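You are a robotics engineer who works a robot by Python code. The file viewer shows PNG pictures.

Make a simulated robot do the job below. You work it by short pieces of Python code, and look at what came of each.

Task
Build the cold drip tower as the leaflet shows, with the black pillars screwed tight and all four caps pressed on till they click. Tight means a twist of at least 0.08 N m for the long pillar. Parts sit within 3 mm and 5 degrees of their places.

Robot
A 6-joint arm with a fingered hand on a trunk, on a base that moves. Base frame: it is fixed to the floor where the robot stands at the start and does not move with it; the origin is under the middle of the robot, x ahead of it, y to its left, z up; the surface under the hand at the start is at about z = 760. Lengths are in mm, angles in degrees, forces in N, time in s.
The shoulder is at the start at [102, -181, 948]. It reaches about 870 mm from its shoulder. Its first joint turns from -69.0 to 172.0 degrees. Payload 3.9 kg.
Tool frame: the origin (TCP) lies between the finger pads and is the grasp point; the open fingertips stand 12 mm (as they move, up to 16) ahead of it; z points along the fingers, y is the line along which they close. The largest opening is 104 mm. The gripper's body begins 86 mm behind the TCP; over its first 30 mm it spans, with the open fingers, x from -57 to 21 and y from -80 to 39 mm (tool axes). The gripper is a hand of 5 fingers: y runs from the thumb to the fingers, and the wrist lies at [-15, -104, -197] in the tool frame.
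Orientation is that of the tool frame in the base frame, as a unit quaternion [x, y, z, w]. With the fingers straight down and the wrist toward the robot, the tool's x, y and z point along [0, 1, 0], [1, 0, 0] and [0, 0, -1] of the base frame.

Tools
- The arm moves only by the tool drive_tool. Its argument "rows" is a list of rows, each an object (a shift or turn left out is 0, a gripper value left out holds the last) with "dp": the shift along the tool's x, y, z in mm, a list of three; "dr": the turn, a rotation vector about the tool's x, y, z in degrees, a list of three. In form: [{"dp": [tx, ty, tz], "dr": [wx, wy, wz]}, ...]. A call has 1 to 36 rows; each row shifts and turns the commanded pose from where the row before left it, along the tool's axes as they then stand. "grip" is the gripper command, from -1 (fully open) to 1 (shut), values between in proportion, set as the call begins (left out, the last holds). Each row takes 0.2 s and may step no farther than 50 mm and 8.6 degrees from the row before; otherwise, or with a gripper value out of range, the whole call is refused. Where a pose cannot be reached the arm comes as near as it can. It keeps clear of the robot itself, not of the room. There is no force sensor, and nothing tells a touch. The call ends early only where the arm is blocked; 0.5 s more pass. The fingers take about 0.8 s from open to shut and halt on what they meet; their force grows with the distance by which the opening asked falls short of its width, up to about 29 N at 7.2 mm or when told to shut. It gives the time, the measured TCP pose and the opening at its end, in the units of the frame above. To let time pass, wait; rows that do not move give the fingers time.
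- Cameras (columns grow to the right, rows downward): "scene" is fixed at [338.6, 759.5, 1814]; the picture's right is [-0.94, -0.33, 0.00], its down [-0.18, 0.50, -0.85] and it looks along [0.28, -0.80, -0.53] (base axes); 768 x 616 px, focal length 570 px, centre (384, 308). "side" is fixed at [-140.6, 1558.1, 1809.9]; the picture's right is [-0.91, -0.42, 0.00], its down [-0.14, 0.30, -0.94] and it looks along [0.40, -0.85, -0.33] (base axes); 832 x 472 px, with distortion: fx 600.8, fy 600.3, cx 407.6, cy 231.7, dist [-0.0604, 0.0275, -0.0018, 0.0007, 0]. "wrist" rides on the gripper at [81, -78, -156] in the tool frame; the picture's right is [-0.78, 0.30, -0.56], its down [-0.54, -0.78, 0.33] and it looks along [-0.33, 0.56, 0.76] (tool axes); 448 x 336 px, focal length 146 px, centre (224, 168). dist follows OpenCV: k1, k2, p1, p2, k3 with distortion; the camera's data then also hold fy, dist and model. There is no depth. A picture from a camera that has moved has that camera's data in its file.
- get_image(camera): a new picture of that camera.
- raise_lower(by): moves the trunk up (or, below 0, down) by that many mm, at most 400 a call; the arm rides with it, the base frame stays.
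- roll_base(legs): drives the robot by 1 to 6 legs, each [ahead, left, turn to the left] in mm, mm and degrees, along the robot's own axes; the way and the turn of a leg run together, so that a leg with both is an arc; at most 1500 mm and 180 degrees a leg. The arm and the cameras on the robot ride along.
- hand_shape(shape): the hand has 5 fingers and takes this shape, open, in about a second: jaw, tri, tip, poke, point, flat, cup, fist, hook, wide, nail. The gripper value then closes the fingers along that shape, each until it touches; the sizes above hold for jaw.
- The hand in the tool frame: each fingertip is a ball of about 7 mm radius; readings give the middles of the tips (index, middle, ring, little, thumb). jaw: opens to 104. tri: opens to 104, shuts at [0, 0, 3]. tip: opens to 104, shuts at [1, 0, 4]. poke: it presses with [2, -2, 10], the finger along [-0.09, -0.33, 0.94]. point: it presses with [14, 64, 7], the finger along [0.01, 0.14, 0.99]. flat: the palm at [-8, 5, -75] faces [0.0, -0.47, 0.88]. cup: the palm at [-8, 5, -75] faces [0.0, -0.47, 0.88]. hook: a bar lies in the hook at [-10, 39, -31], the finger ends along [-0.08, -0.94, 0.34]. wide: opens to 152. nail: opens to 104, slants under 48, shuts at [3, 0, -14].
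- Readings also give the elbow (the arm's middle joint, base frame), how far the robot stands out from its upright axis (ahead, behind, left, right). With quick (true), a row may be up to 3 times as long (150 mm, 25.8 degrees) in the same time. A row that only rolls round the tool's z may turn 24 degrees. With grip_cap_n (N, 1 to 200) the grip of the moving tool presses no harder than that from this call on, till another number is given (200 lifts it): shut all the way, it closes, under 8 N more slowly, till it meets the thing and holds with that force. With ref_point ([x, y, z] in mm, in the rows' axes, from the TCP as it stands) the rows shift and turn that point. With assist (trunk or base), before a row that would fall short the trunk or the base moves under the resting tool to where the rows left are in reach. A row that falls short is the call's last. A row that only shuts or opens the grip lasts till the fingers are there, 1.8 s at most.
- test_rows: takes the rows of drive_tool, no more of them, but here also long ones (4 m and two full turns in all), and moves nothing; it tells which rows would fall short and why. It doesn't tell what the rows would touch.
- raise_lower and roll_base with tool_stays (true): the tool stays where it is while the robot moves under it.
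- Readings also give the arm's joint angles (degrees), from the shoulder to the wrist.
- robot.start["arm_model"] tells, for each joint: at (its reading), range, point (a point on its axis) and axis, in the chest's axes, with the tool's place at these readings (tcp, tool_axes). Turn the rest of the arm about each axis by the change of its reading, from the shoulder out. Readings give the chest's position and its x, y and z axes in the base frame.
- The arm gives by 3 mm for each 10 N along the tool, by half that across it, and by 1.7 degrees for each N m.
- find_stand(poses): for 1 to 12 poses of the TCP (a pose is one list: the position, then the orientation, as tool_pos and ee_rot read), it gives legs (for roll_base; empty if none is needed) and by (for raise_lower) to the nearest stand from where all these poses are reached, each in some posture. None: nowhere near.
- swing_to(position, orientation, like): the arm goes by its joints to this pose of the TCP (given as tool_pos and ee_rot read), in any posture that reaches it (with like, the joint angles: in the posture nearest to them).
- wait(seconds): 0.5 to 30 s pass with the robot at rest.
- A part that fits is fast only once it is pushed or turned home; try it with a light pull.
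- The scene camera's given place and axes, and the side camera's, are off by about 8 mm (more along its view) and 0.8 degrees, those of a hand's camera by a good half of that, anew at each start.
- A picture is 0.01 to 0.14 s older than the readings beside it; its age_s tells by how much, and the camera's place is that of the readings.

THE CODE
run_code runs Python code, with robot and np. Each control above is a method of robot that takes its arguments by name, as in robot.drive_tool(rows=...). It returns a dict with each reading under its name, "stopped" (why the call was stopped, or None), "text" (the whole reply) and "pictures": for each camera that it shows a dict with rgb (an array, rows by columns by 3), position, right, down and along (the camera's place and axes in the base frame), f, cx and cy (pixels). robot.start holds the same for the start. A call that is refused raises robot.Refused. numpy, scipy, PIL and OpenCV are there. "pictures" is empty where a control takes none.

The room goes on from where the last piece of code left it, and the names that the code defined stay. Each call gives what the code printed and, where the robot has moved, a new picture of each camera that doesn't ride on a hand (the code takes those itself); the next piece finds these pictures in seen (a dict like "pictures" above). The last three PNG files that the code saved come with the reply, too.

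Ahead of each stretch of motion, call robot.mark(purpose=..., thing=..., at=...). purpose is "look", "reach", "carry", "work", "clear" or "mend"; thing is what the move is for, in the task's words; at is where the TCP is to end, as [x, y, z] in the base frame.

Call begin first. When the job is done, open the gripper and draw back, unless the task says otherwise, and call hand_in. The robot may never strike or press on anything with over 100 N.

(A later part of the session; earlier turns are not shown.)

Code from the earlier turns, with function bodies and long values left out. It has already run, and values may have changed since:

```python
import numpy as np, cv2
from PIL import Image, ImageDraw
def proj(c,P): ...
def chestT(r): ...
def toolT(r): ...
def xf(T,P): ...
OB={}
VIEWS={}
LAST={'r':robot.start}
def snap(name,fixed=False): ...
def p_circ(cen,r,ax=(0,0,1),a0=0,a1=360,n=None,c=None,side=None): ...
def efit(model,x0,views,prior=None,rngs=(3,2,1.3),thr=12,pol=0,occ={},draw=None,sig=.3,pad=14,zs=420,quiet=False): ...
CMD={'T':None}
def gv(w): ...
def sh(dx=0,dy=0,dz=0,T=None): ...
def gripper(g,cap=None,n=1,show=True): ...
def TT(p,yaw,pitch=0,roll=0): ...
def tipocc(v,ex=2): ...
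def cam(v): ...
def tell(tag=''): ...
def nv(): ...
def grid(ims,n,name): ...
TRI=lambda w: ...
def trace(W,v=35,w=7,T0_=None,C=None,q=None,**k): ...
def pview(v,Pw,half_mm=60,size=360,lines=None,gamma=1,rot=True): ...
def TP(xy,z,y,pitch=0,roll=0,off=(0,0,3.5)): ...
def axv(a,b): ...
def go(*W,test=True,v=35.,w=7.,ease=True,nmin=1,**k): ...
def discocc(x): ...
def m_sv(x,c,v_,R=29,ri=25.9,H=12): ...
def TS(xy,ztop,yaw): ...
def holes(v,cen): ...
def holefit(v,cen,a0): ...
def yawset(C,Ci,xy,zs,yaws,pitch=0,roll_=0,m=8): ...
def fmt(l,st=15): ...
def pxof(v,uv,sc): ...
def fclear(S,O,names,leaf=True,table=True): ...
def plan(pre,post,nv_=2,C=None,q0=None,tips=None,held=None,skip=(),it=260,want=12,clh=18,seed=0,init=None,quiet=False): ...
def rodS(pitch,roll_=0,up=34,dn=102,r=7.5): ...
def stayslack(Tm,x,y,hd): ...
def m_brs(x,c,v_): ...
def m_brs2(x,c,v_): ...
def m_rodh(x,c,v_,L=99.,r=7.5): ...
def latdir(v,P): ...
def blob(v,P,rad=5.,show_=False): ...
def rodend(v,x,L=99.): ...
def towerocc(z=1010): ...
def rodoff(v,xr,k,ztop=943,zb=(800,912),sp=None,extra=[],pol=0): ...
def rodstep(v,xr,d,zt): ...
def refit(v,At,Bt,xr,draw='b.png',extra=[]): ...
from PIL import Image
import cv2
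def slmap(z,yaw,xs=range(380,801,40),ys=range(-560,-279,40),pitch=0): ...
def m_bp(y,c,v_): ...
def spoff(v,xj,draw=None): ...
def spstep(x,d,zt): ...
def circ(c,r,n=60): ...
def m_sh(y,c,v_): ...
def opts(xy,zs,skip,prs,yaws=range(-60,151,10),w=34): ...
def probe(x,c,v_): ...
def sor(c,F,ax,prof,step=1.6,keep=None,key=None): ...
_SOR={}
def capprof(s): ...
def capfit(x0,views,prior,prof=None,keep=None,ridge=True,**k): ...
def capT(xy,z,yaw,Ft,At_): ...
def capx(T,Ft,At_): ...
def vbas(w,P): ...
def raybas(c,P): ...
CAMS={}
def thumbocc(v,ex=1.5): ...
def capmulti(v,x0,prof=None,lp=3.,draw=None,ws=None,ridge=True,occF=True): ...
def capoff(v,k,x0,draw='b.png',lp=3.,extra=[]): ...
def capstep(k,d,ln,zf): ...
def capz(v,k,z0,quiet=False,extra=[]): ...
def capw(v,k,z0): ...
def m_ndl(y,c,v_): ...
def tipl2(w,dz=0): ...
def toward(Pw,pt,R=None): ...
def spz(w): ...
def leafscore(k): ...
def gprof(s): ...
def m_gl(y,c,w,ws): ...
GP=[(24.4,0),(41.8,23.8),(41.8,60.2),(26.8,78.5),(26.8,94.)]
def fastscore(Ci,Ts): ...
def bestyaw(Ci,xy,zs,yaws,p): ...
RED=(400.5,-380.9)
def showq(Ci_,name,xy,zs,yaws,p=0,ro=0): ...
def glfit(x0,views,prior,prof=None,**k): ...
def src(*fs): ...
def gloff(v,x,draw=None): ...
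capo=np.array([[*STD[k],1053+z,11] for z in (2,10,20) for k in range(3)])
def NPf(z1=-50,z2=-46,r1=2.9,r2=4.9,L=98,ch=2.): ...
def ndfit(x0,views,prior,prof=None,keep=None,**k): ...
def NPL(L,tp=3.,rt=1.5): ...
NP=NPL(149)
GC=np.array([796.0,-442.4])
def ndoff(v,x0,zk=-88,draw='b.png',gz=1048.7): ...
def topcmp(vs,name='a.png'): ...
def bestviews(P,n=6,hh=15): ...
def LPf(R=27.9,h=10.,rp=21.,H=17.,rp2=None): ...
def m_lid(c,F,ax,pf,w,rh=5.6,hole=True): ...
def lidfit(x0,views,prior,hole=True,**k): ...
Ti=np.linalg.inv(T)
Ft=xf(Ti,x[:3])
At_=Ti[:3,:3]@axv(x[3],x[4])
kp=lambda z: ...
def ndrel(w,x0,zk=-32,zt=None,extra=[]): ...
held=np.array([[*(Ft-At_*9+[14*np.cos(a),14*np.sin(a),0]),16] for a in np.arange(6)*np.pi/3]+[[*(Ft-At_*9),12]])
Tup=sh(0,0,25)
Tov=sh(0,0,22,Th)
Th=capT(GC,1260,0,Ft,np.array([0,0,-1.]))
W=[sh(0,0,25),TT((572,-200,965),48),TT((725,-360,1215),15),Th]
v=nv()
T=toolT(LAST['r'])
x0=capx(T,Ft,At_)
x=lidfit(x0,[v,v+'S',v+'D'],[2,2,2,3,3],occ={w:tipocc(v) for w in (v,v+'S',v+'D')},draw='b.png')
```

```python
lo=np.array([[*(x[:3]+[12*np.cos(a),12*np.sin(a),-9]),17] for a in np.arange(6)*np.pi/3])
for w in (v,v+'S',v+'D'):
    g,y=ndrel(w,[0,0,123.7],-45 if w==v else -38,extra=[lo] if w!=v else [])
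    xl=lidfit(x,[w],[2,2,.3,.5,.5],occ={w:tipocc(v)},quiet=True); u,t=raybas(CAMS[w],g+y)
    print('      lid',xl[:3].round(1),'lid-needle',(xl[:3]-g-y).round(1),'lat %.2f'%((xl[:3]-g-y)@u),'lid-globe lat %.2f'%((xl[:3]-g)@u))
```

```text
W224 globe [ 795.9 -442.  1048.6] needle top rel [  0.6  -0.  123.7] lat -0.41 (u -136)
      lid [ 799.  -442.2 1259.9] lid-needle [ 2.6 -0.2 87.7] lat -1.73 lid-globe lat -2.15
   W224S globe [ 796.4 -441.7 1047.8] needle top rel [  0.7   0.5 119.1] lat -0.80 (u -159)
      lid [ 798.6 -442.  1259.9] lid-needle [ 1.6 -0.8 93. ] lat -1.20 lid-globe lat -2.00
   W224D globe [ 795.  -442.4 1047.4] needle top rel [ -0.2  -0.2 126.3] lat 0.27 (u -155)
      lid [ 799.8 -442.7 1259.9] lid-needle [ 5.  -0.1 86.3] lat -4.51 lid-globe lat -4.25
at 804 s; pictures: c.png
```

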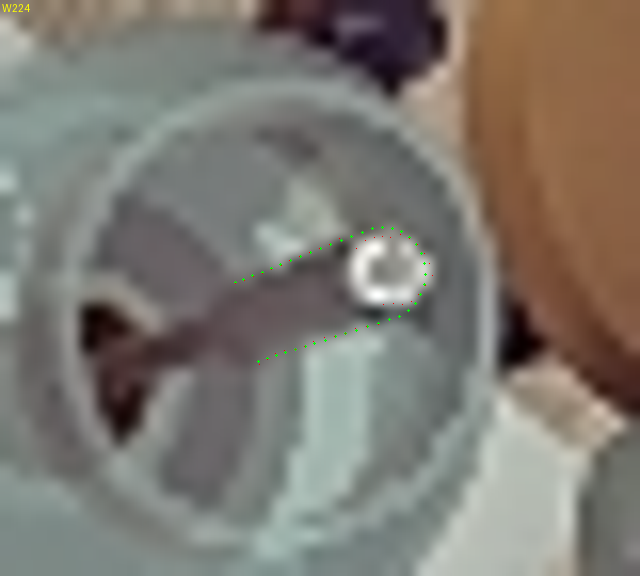

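```python
T=toolT(LAST['r']); Ti=np.linalg.inv(T); Ft=xf(Ti,x[:3]); At_=Ti[:3,:3]@axv(x[3],x[4])
go(sh(-2.7,0.1,-40),sh(-2.7,0.1,-77),v=18,check=False)
tell(); v=nv(); snap(v,True); print(v)
def lidrel(v,draw='b.png'):
    T=VIEWS[v][1]['T']; ws=[v,v+'S',v+'D']; x=lidfit(capx(T,Ft,At_),ws,[2,2,2,3,3],occ={w:tipocc(v) for w in ws},draw=draw,hole=False)
    lo=np.array([[*(x[:3]+[14*np.cos(a),14*np.sin(a),-8]),16] for a in np.arange(8)*np.pi/4]); rows=[];rhs=[]
    for w,wt in zip(ws,(1/.25,1/.35,1/.7)):
        F=np.r_[GC,1048.7]; _SOR.clear()
        def m(y,c,w_):
            CAMS[w_]=c; u,t=raybas(c,F); Fq=F+u*y[0]+t*y[1]; return [sor(c,Fq,[0,0,1.],GP,step=3.,key=w_),p_circ(Fq+[0,0,GP[-1][1]],GP[-1][0],[0,0,1.],c=c,side='near',a1=80,n=16)]
        y=efit(m,[0,0],[w],prior=[3,3],thr=6,occ={w:np.vstack([tipocc(v),capo,lo])},quiet=True); u,t=raybas(CAMS[w],F); g=F+u*y[0]+t*y[1]+[0,0,94]
        xl=lidfit(x,[w],[2,2,.5,.3,.3],occ={w:tipocc(v)},quiet=True,hole=False); u,t=raybas(CAMS[w],g); o=xl[:3]-g
        print('  ',w,'rim',g.round(1),'lid top - rim',o.round(1),'lat %.2f'%(o@u)); rows+=[u*wt,t*wt*.6]; rhs+=[o@u*wt,o@t*wt*.6]
    A=np.array(rows); b=np.array(rhs); d=np.linalg.lstsq(A,b,rcond=None)[0]; print('  lid top from rim centre',d.round(2),'res',(b-A@d).round(1)); return x,d
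x,d=lidrel(v)
grid([pview(w,[*GC,1165],55,500) for w in (v,v+'S',v+'D')],3,'a.png')
```

```text
t 806.9 pos [793.2, -444.8, 1184.2] ypr [0.0, 0.1, -0.2] err [1.8, -0.7, 1.1] [-0.2, -0.1, -0.0] open 48.2
 t 806.9 [793.2, -444.8, 1184.2] yaw 0.0 err [1.8, -0.7, 1.1] -0.00 open 48.2 [[9.0, 33.0, 3.7], [-8.8, 31.1, 4.1], [0.2, -31.9, 3.3]]
W225
[794.58, -443.77, 1183.22, -0.7, -1.42] sd [0.23, 0.23, 0.27, 0.64, 0.62] {'W225': (61, 0.21), 'W225S': (82, 0.11), 'W225D': (83, 0.21)}
   W225 rim [ 795.3 -443.1 1142.7] lid top - rim [-1.1 -0.7 41. ] lat 1.30
   W225S rim [ 796.2 -441.4 1141.2] lid top - rim [-1.4 -1.8 42. ] lat 1.95
   W225D rim [ 795.  -442.2 1140.9] lid top - rim [ 3.3 -0.9 42.4] lat -2.62
  lid top from rim centre [-1.5 -0.1 42.7] res [ 0.8 -0.6  1.6  0.2 -5.7  0.4]
at 807 s; pictures: scene, side, b.png, a.png
```

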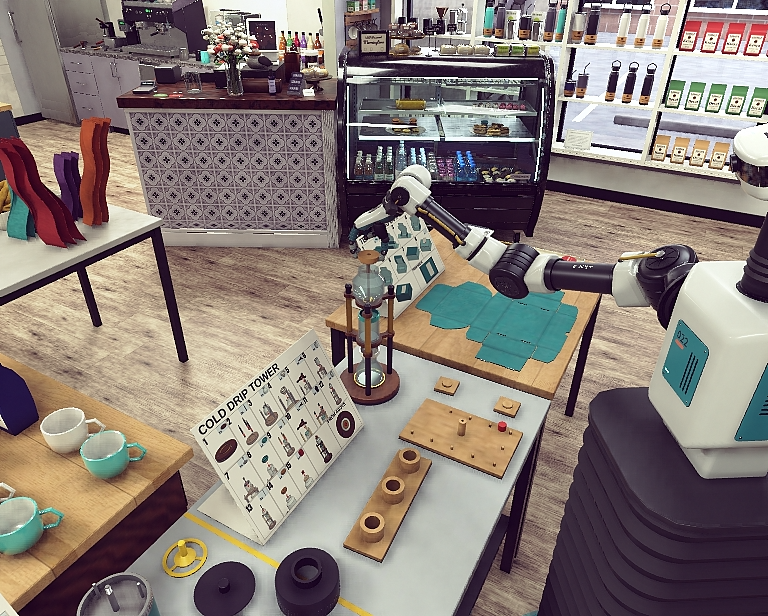

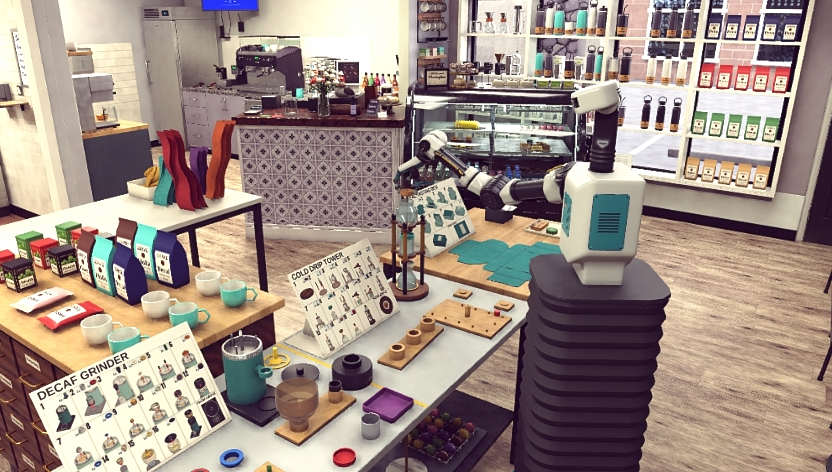

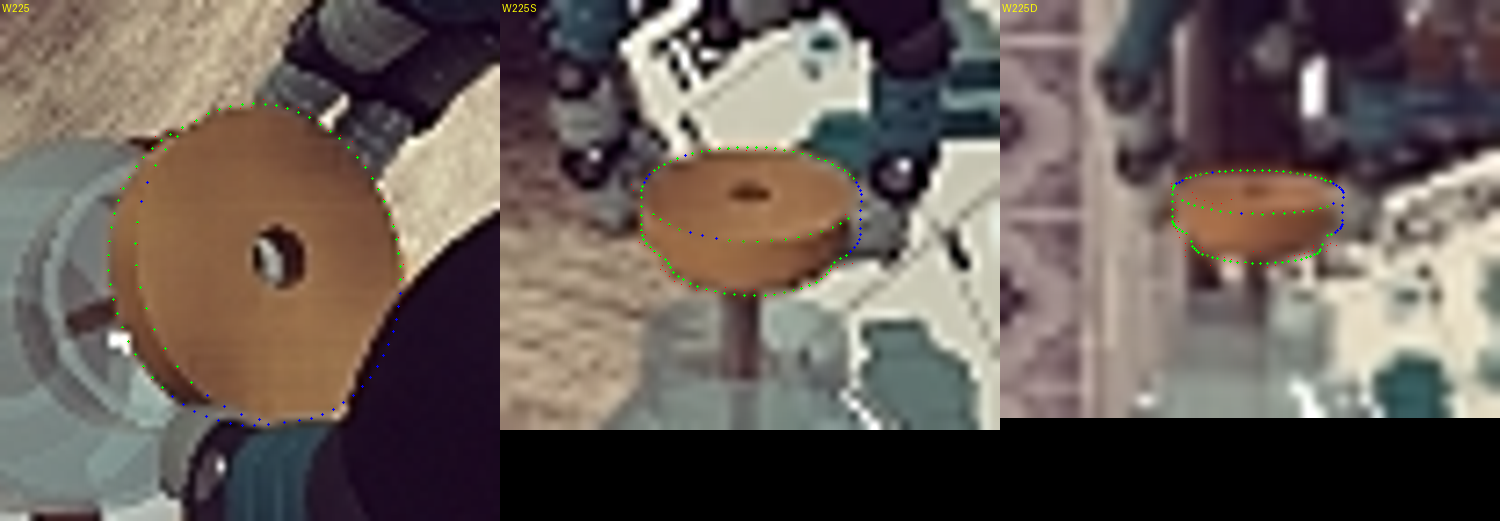

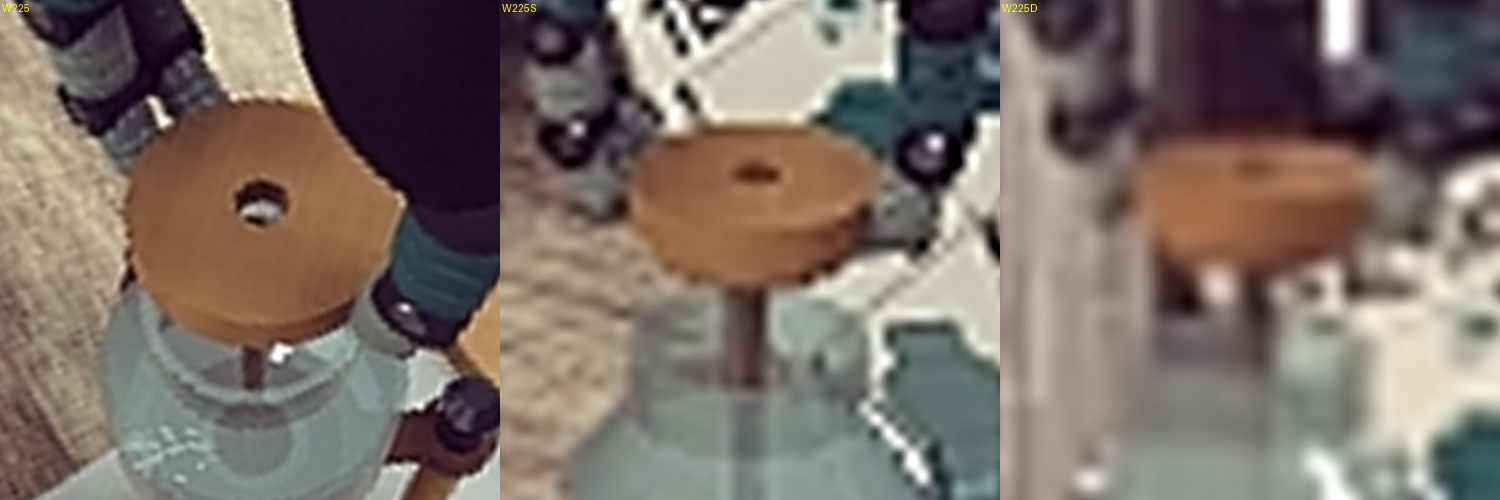

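```python
go(sh(1.2,0.6,-3),sh(1.2,0.6,-20),v=6,check=False)
tell(); v=nv(); snap(v,True); print(v)
x,d=lidrel(v)
grid([pview(w,[*GC,1155],55,500) for w in (v,v+'S',v+'D')],3,'a.png')
```

```text
t 808.2 pos [793.4, -442.4, 1163.9] ypr [0.0, 0.0, -0.2] err [0.8, 1.1, 0.8] [-0.2, -0.0, -0.0] open 47.6
 t 808.2 [793.4, -442.4, 1163.9] yaw 0.0 err [0.8, 1.1, 0.8] -0.00 open 47.6 [[9.0, 33.0, 3.7], [-8.8, 31.1, 4.1], [0.2, -31.9, 3.3]]
W226
[794.32, -440.53, 1163.05, 0.98, 1.68] sd [0.28, 0.23, 0.33, 0.8, 0.75] {'W226': (61, 0.23), 'W226S': (83, 0.22), 'W226D': (82, 0.27)}
   W226 rim [ 794.4 -441.9 1142.1] lid top - rim [-0.5  1.2 21.2] lat -0.54
   W226S rim [ 796.1 -440.8 1140.2] lid top - rim [-0.9  0.9 22.9] lat 0.49
   W226D rim [ 794.8 -441.4 1138.7] lid top - rim [ 0.1  0.5 24.5] lat -0.32
  lid top from rim centre [-1.5  2.5 24.1] res [ 0.4 -0.3 -0.1 -0.3 -0.9  1. ]
at 808 s; pictures: scene, side, b.png, a.png
```

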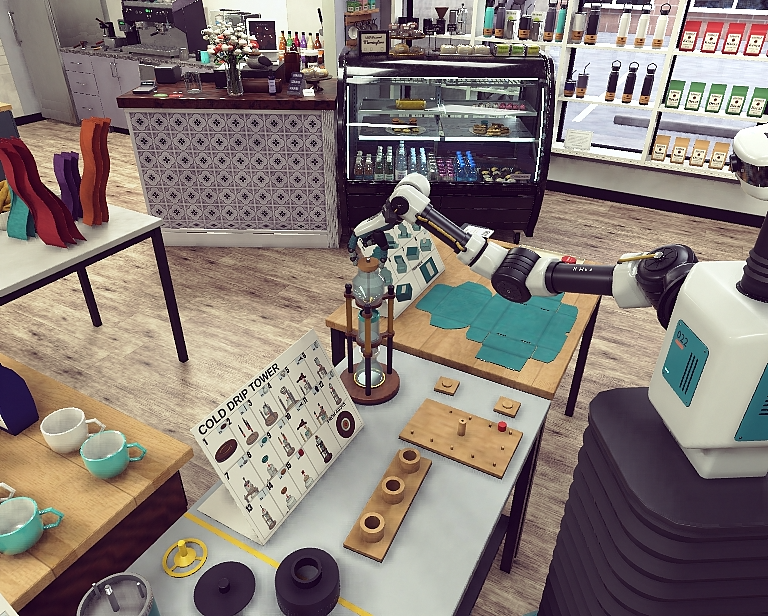

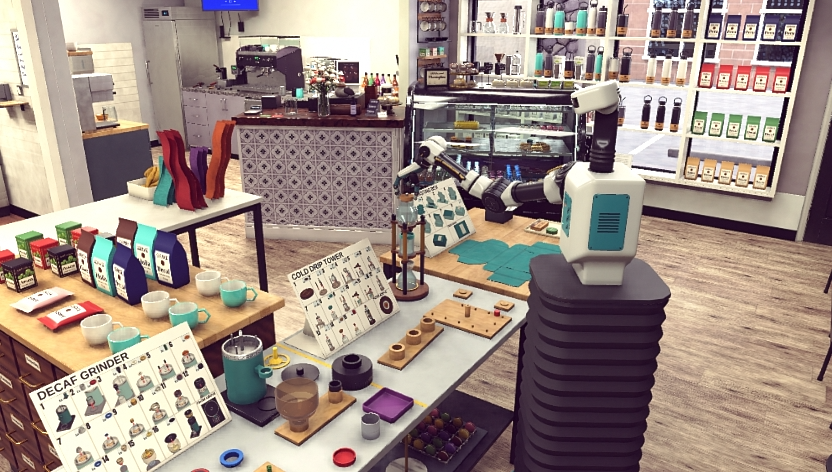

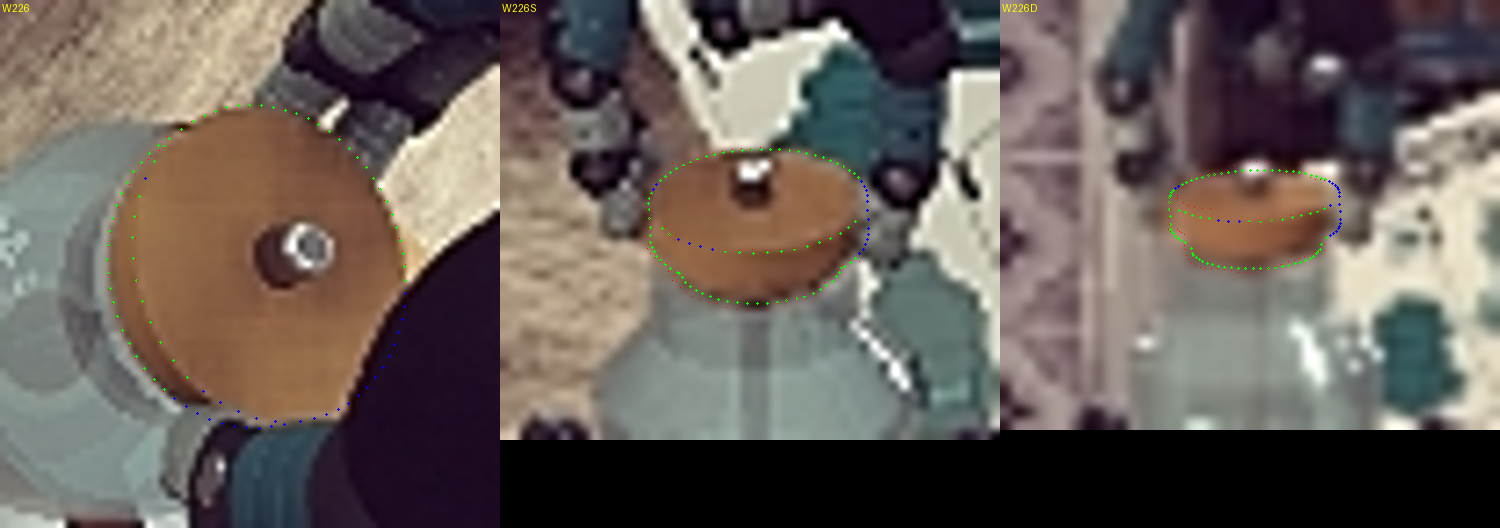

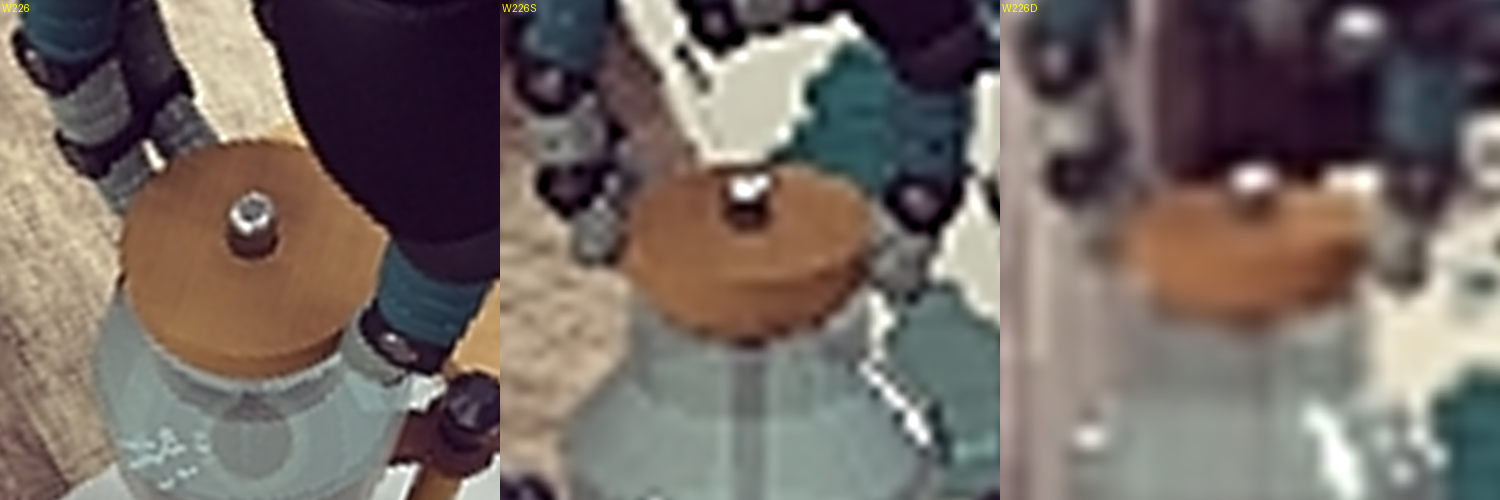

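```python
go(sh(0.3,-0.6,-2),sh(0.3,-0.6,-11.8),v=4,check=False)
tell(); v=nv(); snap(v,True); print(v)
x,d=lidrel(v)
grid([pview(w,[*GC,1150],55,500) for w in (v,v+'S',v+'D')],3,'a.png')
```

```text
t 809.8 pos [794.5, -443.0, 1154.1] ypr [0.0, 0.1, -0.2] err [1.6, 1.1, 2.8] [-0.2, -0.1, -0.0] open 47.5
 t 809.8 [794.5, -443.0, 1154.1] yaw 0.0 err [1.6, 1.1, 2.8] -0.00 open 47.5 [[7.2, 32.6, 4.1], [-8.5, 29.7, 4.6], [-0.9, -32.8, 2.4]]
W227
[794.6, -440.88, 1153.8, -0.74, -0.13] sd [0.26, 0.33, 0.36, 0.8, 0.76] {'W227': (59, 0.23), 'W227S': (86, 0.24), 'W227D': (76, 0.22)}
   W227 rim [ 794.8 -441.5 1142.1] lid top - rim [-0.3  0.5 11.6] lat -0.10
   W227S rim [ 797.1 -439.5 1138.8] lid top - rim [-2.1 -1.5 15. ] lat 2.55
   W227D rim [ 795.4 -441.5 1139.6] lid top - rim [-1.8 -2.4 14.4] lat 2.62
  lid top from rim centre [-3.8  3.7 18. ] res [-0.9  1.   1.  -0.1  1.1 -1.4]
at 810 s; pictures: scene, side, b.png, a.png
```

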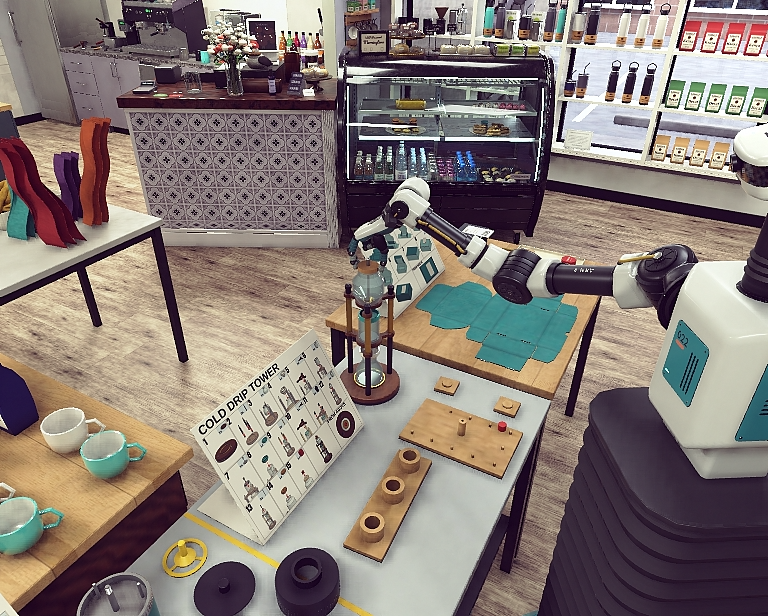

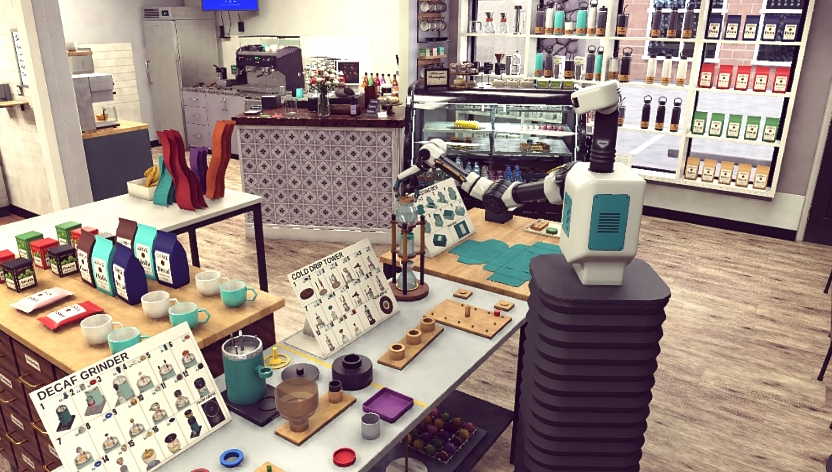

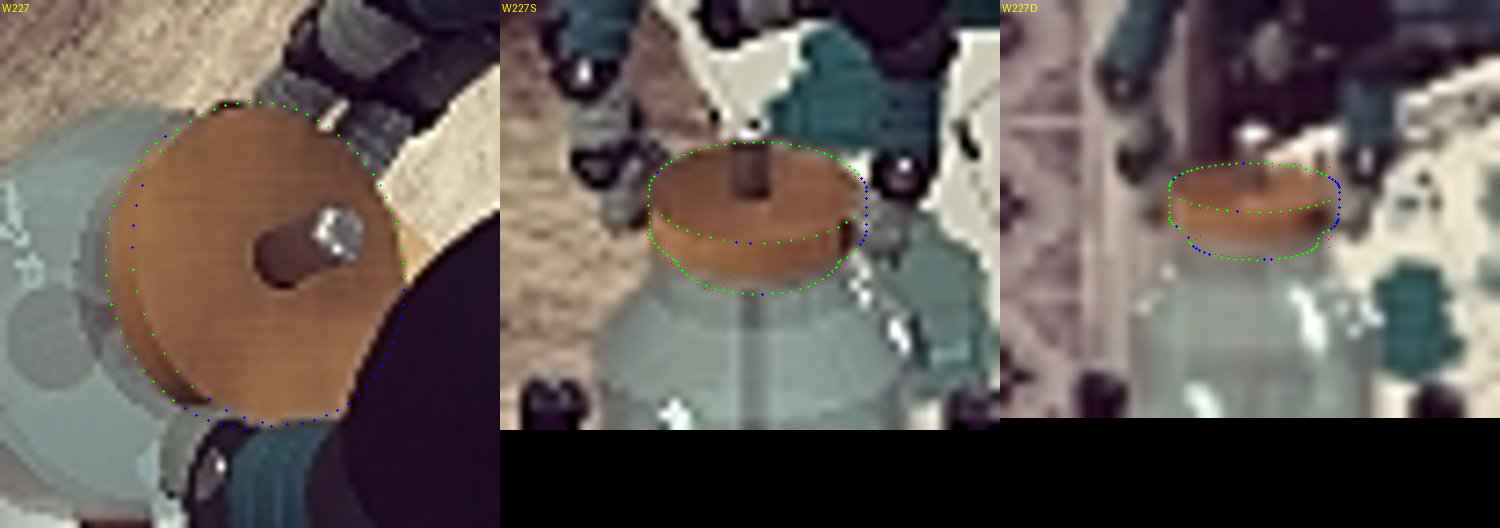

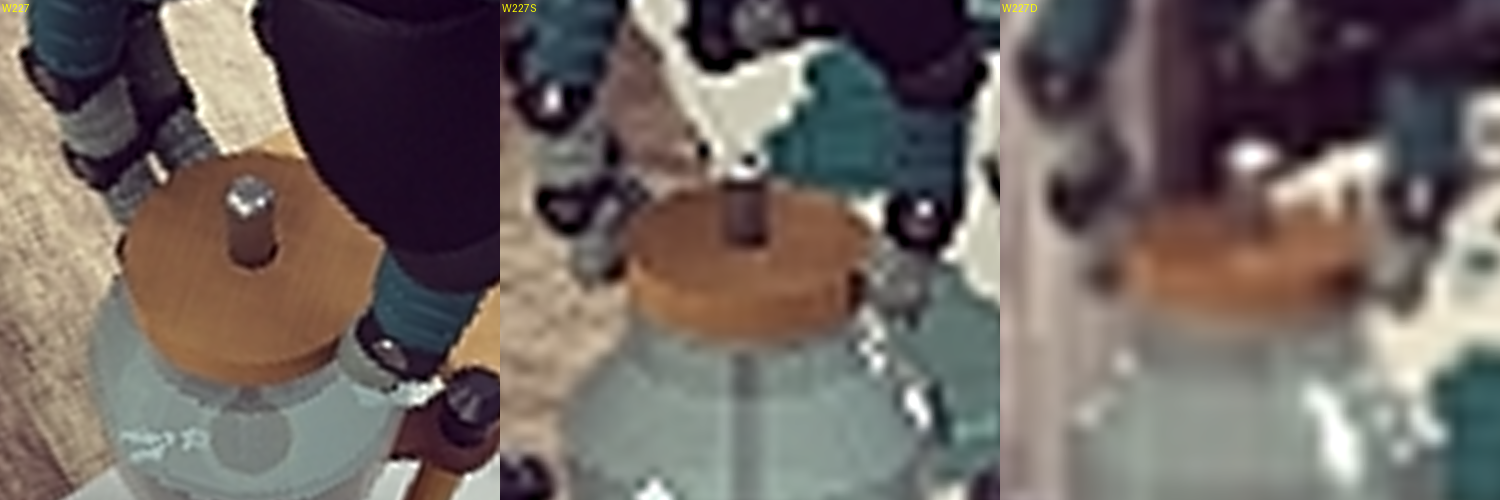

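```python
Pr=np.r_[RED,780.]; bv=bestviews(Pr,12); print(bv)
grid([pview(k,Pr,22,360) for _,k in bv[:6]]+[pview(v+'S',Pr,22,360),pview(v+'D',Pr,22,360)],4,'a.png')
C=chestT(LAST['r']); Ci=np.linalg.inv(C)
showq(Ci,'red',RED,[785,815,850],range(-70,20,10))
```

```text
[(15.0, 'W158'), (15.0, 'W157'), (14.8, 'W192'), (14.8, 'W191'), (13.9, 'W182'), (13.9, 'W181'), (13.7, 'W37'), (13.4, 'W39'), (13.4, 'W38'), (13.3, 'W40'), (13.0, 'W61'), (13.0, 'W60')]
   red yaw -70 [(21, [-29, 18, 104, -21, -82, 105]), (23, [-30, 21, 110, -18, -87, 104]), (20, [-32, 24, 117, -15, -93, 105])]
   red yaw -60 [(22, [-32, 20, 105, -21, -75, 99]), (25, [-34, 22, 112, -19, -80, 99]), (19, [-36, 27, 119, -15, -85, 100])]
   red yaw -50 [(24, [-35, 22, 106, -21, -67, 94]), (25, [-38, 25, 113, -18, -72, 94]), (17, [-41, 30, 120, -15, -78, 96])]
   red yaw -40 [(27, [-39, 24, 107, -20, -59, 89]), (24, [-42, 28, 113, -18, -64, 90]), (17, [-45, 35, 121, -14, -69, 94])]
   red yaw -30 [(24, [-42, 28, 107, -19, -52, 85]), (20, [-45, 32, 113, -17, -56, 87]), (15, [-50, 40, 120, -14, -61, 93])]
   red yaw -20 [(21, [-45, 31, 106, -18, -44, 80]), (17, [-49, 37, 112, -17, -48, 84]), (10, [-56, 47, 119, -16, -52, 95])]
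   red yaw -10 [(18, [-47, 35, 105, -17, -36, 75]), (13, [-52, 42, 111, -17, -39, 83]), (4, [-62, 56, 117, -20, -43, 101])]
at 810 s; pictures: a.png
```

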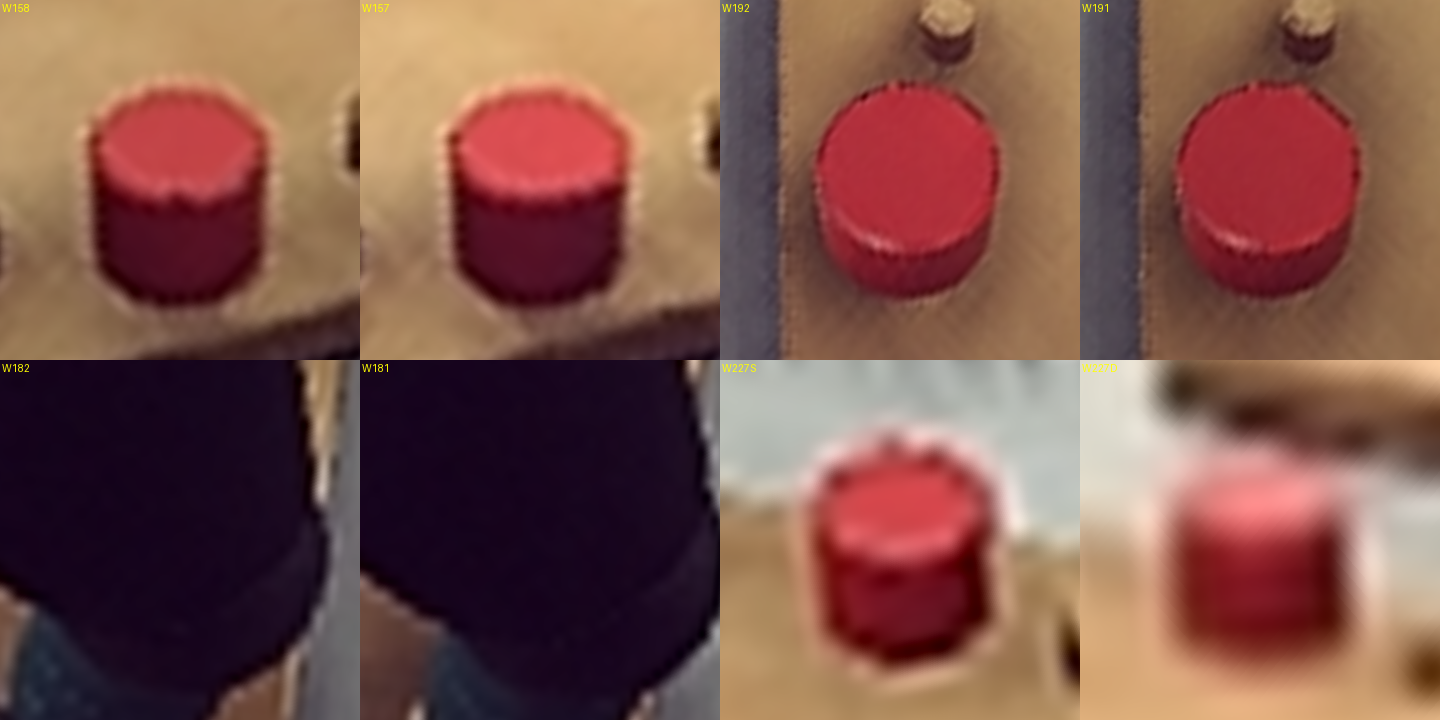

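```python
def RPf(R=10.8,H=18.,c=1.): return [(R,0),(R,H-c),(R-c,H)]
for ws in (['W158','W227S','W227D'],['W192','W227S','W227D'],['W213','W227S','W227D']):
    _SOR.clear()
    def m(y,c,w):
        F=np.array(y[:3]); o=[sor(c,F,np.array([0,0,1.]),RPf(y[3],y[4]),step=1.3,key=w)]
        o.append(p_circ(F+[0,0,y[4]-.8],y[3]-.2,c=c,side='near',a1=55,n=9)); return o
    y=efit(m,[*RED,768.5,10.8,18],ws,prior=[2,2,2,1,3],thr=6,draw='b.png' if ws[0]=='W158' else None)
def topview(w,P,half=60,z=772,size=600):
    c=cam(w); g=(np.arange(size)+.5)/size*2*half-half; X=np.stack(np.broadcast_arrays(P[0]-g[:,None],P[1]-g[None,:],z),-1); uv=proj(c,X).astype(np.float32)-.5
    o=Image.fromarray(cv2.remap(c['rgb'],uv[...,0],uv[...,1],cv2.INTER_CUBIC)); ImageDraw.Draw(o).text((2,2),w+' up=+x left=+y',fill=(255,255,0)); return o
grid([topview(w,RED,60,768.5,480) for w in ('W192','W213','W227S')],3,'a.png')
```

```text
[400.15, -381.1, 768.86, 10.62, 18.06] sd [0.11, 0.14, 0.24, 0.1, 0.3] {'W158': (83, 0.06), 'W227S': (83, 0.07), 'W227D': (85, 0.17)}
[401.11, -380.18, 769.22, 11.0, 17.58] sd [0.14, 0.1, 0.37, 0.09, 0.51] {'W192': (71, 0.24), 'W227S': (83, 0.28), 'W227D': (85, 0.2)}
[399.84, -381.19, 768.87, 10.53, 18.39] sd [0.16, 0.33, 0.47, 0.14, 0.48] {'W213': (75, 0.28), 'W227S': (83, 0.15), 'W227D': (85, 0.18)}
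at 810 s; pictures: b.png, a.png
```

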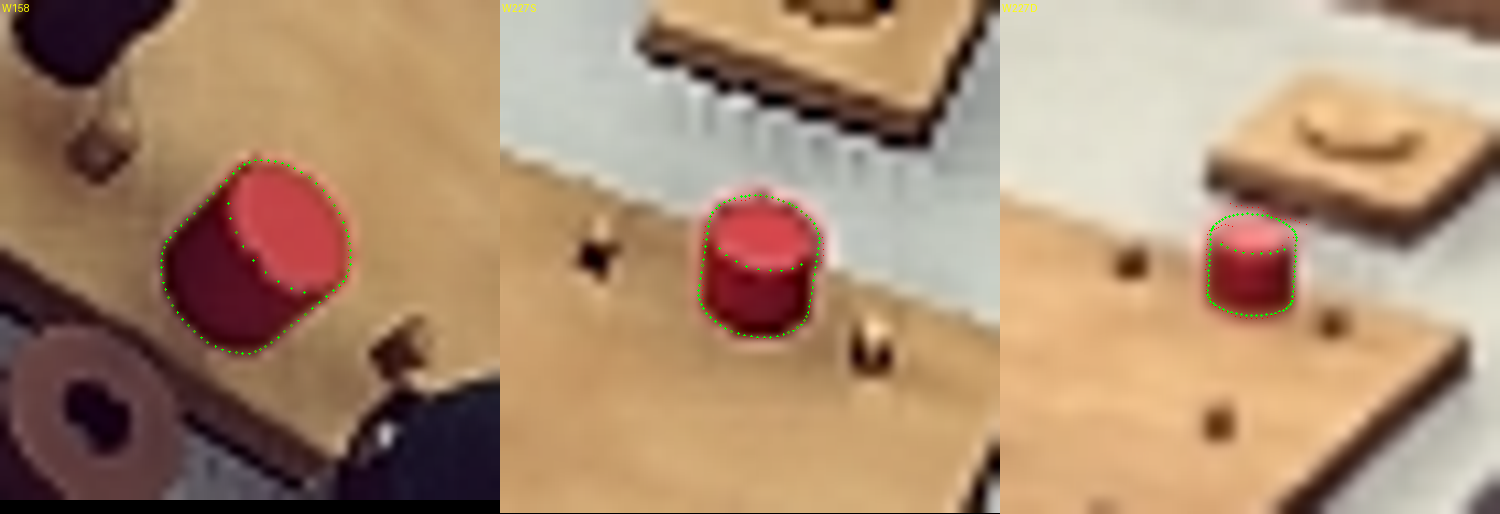

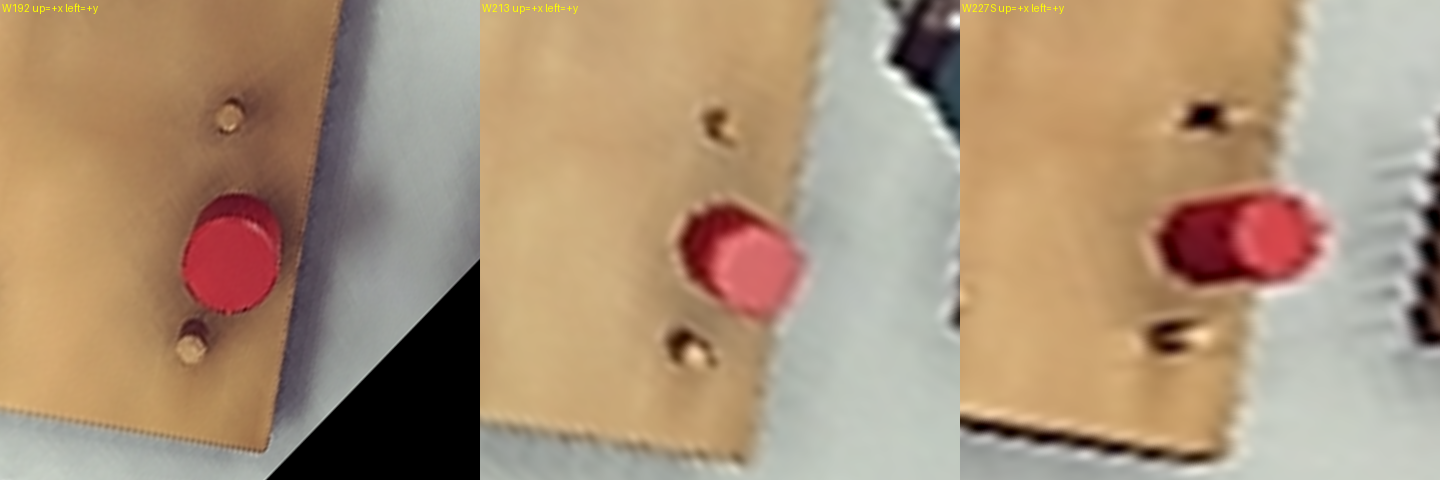

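```python
OB['lidT']=[*GC,28.,1153.8]; OB['red']=[*RED,11.,787.]; OB['peg1']=[431.5,-379,3.5,777.]; OB['peg2']=[376.5,-369,3.5,779.]
Tup=sh(0,0,42); Tr=TP(RED,815,-70,off=(0,0.6,0))
W=plan([CMD['T'],Tup],[sh(0,0,22,Tr),Tr],2,tips=TRI(66),q0=np.array(LAST['r']['joint angles']),init=[[720,-420,1175,-15],[520,-400,940,-55]],clh=28,it=300)
print(trace(W[1:],tips=TRI(66)))
```

```text
plan [[775, -412, 1200, 7], [544, -346, 957, -41]] [np.float64(21.4), np.float64(12.9), (27.6, 'ndlT'), np.int64(15)]
sim: n 20 ik True margin 19 elbow 60 arm 169 ndlT hand 7 lidT  qend [-30.0, 20.0, 0.0, 110.0, -19.0, -86.0, 104.0]
   [(46, 60, -82), (48, 72, -90), (57, 95, -87), (66, 109, -79), (64, 116, -81), (51, 119, -88), (38, 119, -92), (31, 120, -94), (27, 120, -95), (21, 112, -88)]
(np.True_, np.float64(168.90311817136526), np.float64(6.5152690532346895), array([-30.1,  20.1,   0. , 109.6, -18.9, -86.3, 104.3]))
at 810 s; pictures: none, as the robot has not moved
```

```python
W=[Tup,TT((735,-412,1180),-8),TT((548,-362,960),-46),sh(0,0,22,Tr),Tr]
res=trace(W,tips=TRI(66))
robot.mark(purpose='clear',thing='cork lid',at=list(np.round(Tup[:3,3],1)))
gripper(gv(68))
go(Tup,v=22,check=False)
v=nv(); snap(v,True); print(v)
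ws=[v,v+'S',v+'D']; no=np.array([[*GC,z,7] for z in (1156,1163,1170)])
x=lidfit([*GC,1153.7,0,0],ws,[2,2,2,3,3],occ={w:np.vstack([tipocc(v),no]) for w in ws},draw='b.png',hole=False)
grid([pview(w,[*GC,1140],70,500) for w in ws],3,'a.png')
```

```text
sim: n 20 ik True margin 18 elbow 60 arm 168 ndlT hand 3 ndlT  qend [-30.0, 20.0, 0.0, 110.0, -19.0, -86.0, 104.0]
   [(46, 60, -82), (50, 78, -89), (61, 100, -88), (70, 112, -82), (64, 117, -87), (50, 118, -92), (40, 118, -94), (34, 120, -96), (28, 120, -95), (21, 112, -88)]
t 811.1 pos [794.0, -443.7, 1153.0] ypr [0.0, 0.0, -0.2] err [1.1, 0.4, 1.7] [-0.2, -0.0, -0.0] open 69.3
t 812.4 pos [795.3, -444.2, 1194.9] ypr [0.0, 0.0, -0.2] err [2.4, -0.1, 1.6] [-0.2, -0.0, -0.0] open 69.3
W228
[795.03, -441.98, 1153.45, -0.3, 0.96] sd [0.18, 0.25, 0.31, 0.73, 0.75] {'W228': (91, 0.13), 'W228S': (95, 0.23), 'W228D': (86, 0.22)}
at 812 s; pictures: scene, side, b.png, a.png
```

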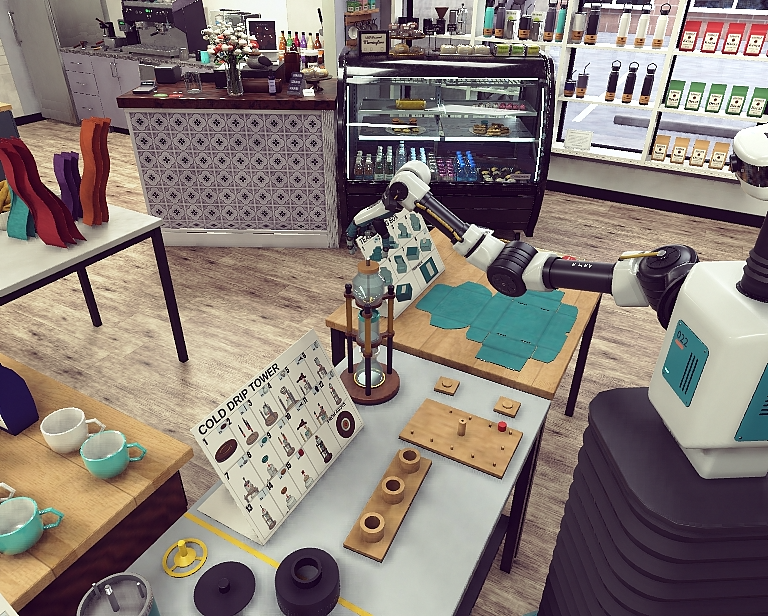

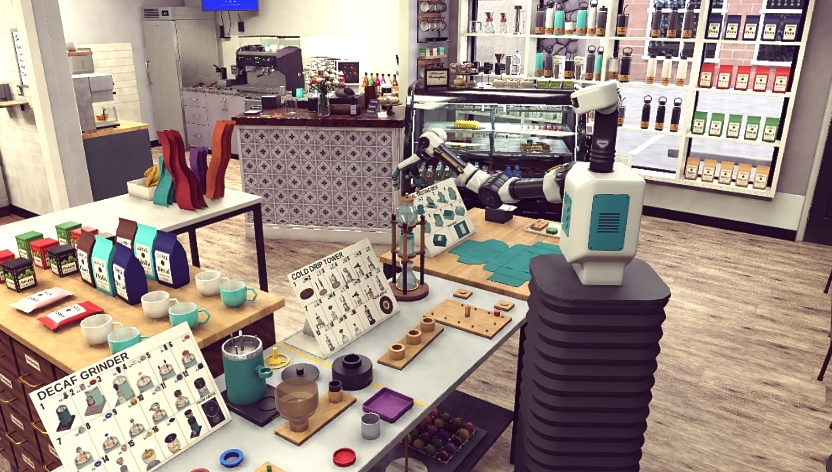

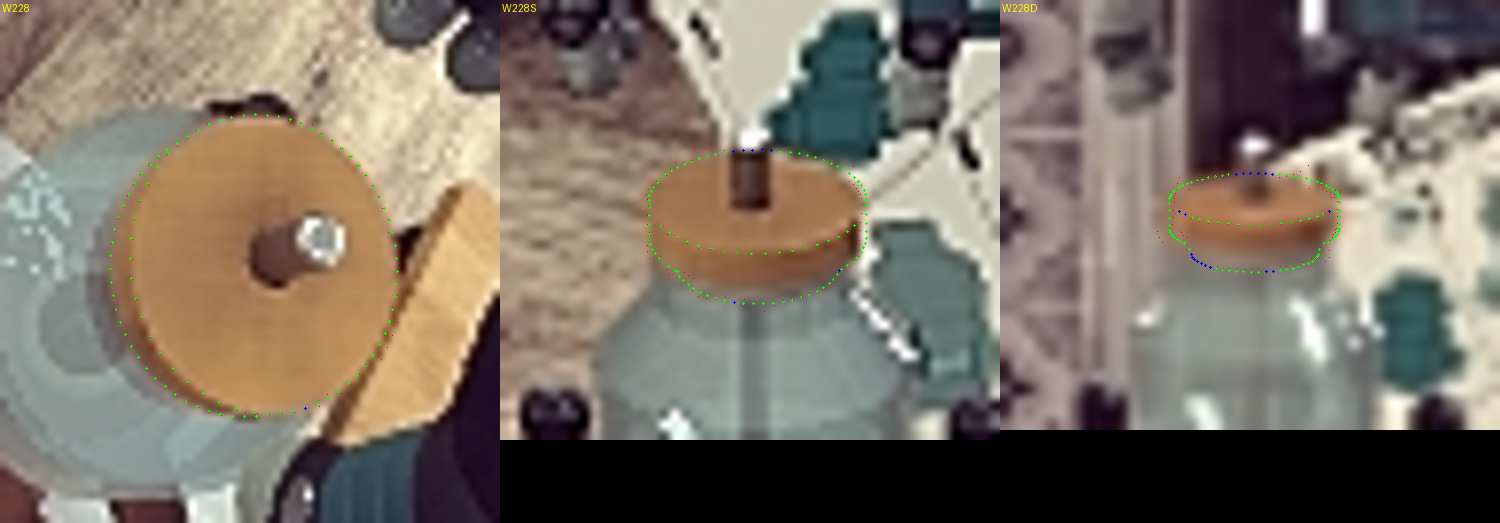

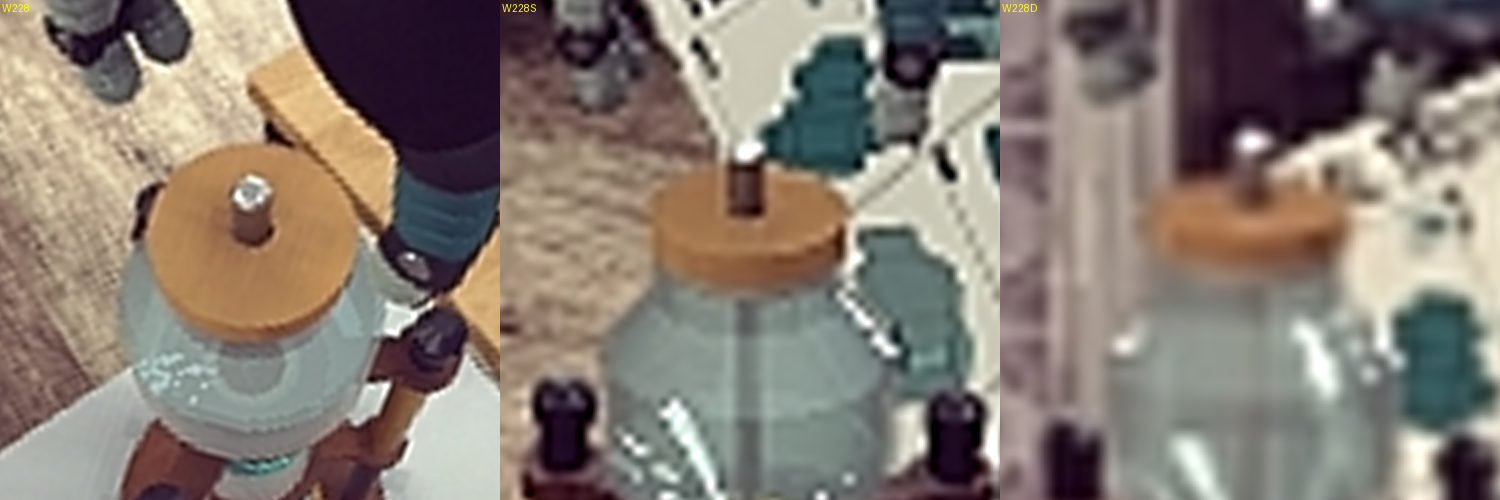

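```python
W=[TT((755,-408,1210),-3),TT((680,-385,1130),-18),TT((548,-362,960),-46),sh(0,0,22,Tr),Tr]
r1=trace(W,tips=TRI(66)); r2=trace(W,tips=TRI(38))
if r1[0] and min(r1[2],r2[2])>9:
    robot.mark(purpose='reach',thing='red cap',at=[*np.round(RED,1),785])
    go(*W,grip=gv(40),check=False)
    tell(); v=nv(); snap(v,True); print(v)
    grid([pview(w,[*RED,790],55,480) for w in (v,v+'S',v+'D')],3,'a.png')
```

```text
sim: n 19 ik True margin 18 elbow 66 arm 179 table hand 18 lidT  qend [-30.0, 20.0, 0.0, 110.0, -19.0, -86.0, 104.0]
   [(47, 66, -88), (53, 90, -94), (61, 104, -88), (68, 113, -83), (59, 117, -89), (46, 118, -93), (37, 119, -95), (31, 120, -96), (24, 118, -93), (20, 109, -86)]
sim: n 19 ik True margin 18 elbow 66 arm 179 table hand 18 ndlT  qend [-30.0, 20.0, 0.0, 110.0, -19.0, -86.0, 104.0]
   [(47, 66, -88), (53, 90, -94), (61, 104, -88), (68, 113, -83), (59, 117, -89), (46, 118, -93), (37, 119, -95), (31, 120, -96), (24, 118, -93), (20, 109, -86)]
t 817.5 pos [402.6, -379.7, 816.2] ypr [-69.9, -0.2, 0.3] err [2.3, 0.6, 1.2] [0.3, -0.2, 0.1] open 39.5
 t 817.5 [402.6, -379.7, 816.2] yaw -69.9 err [2.3, 0.6, 1.2] 0.15 open 39.5 [[8.0, 27.2, 4.2], [-8.5, 26.7, 3.8], [-0.3, -27.6, 2.5]]
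W229
at 817 s; pictures: scene, side, a.png
```

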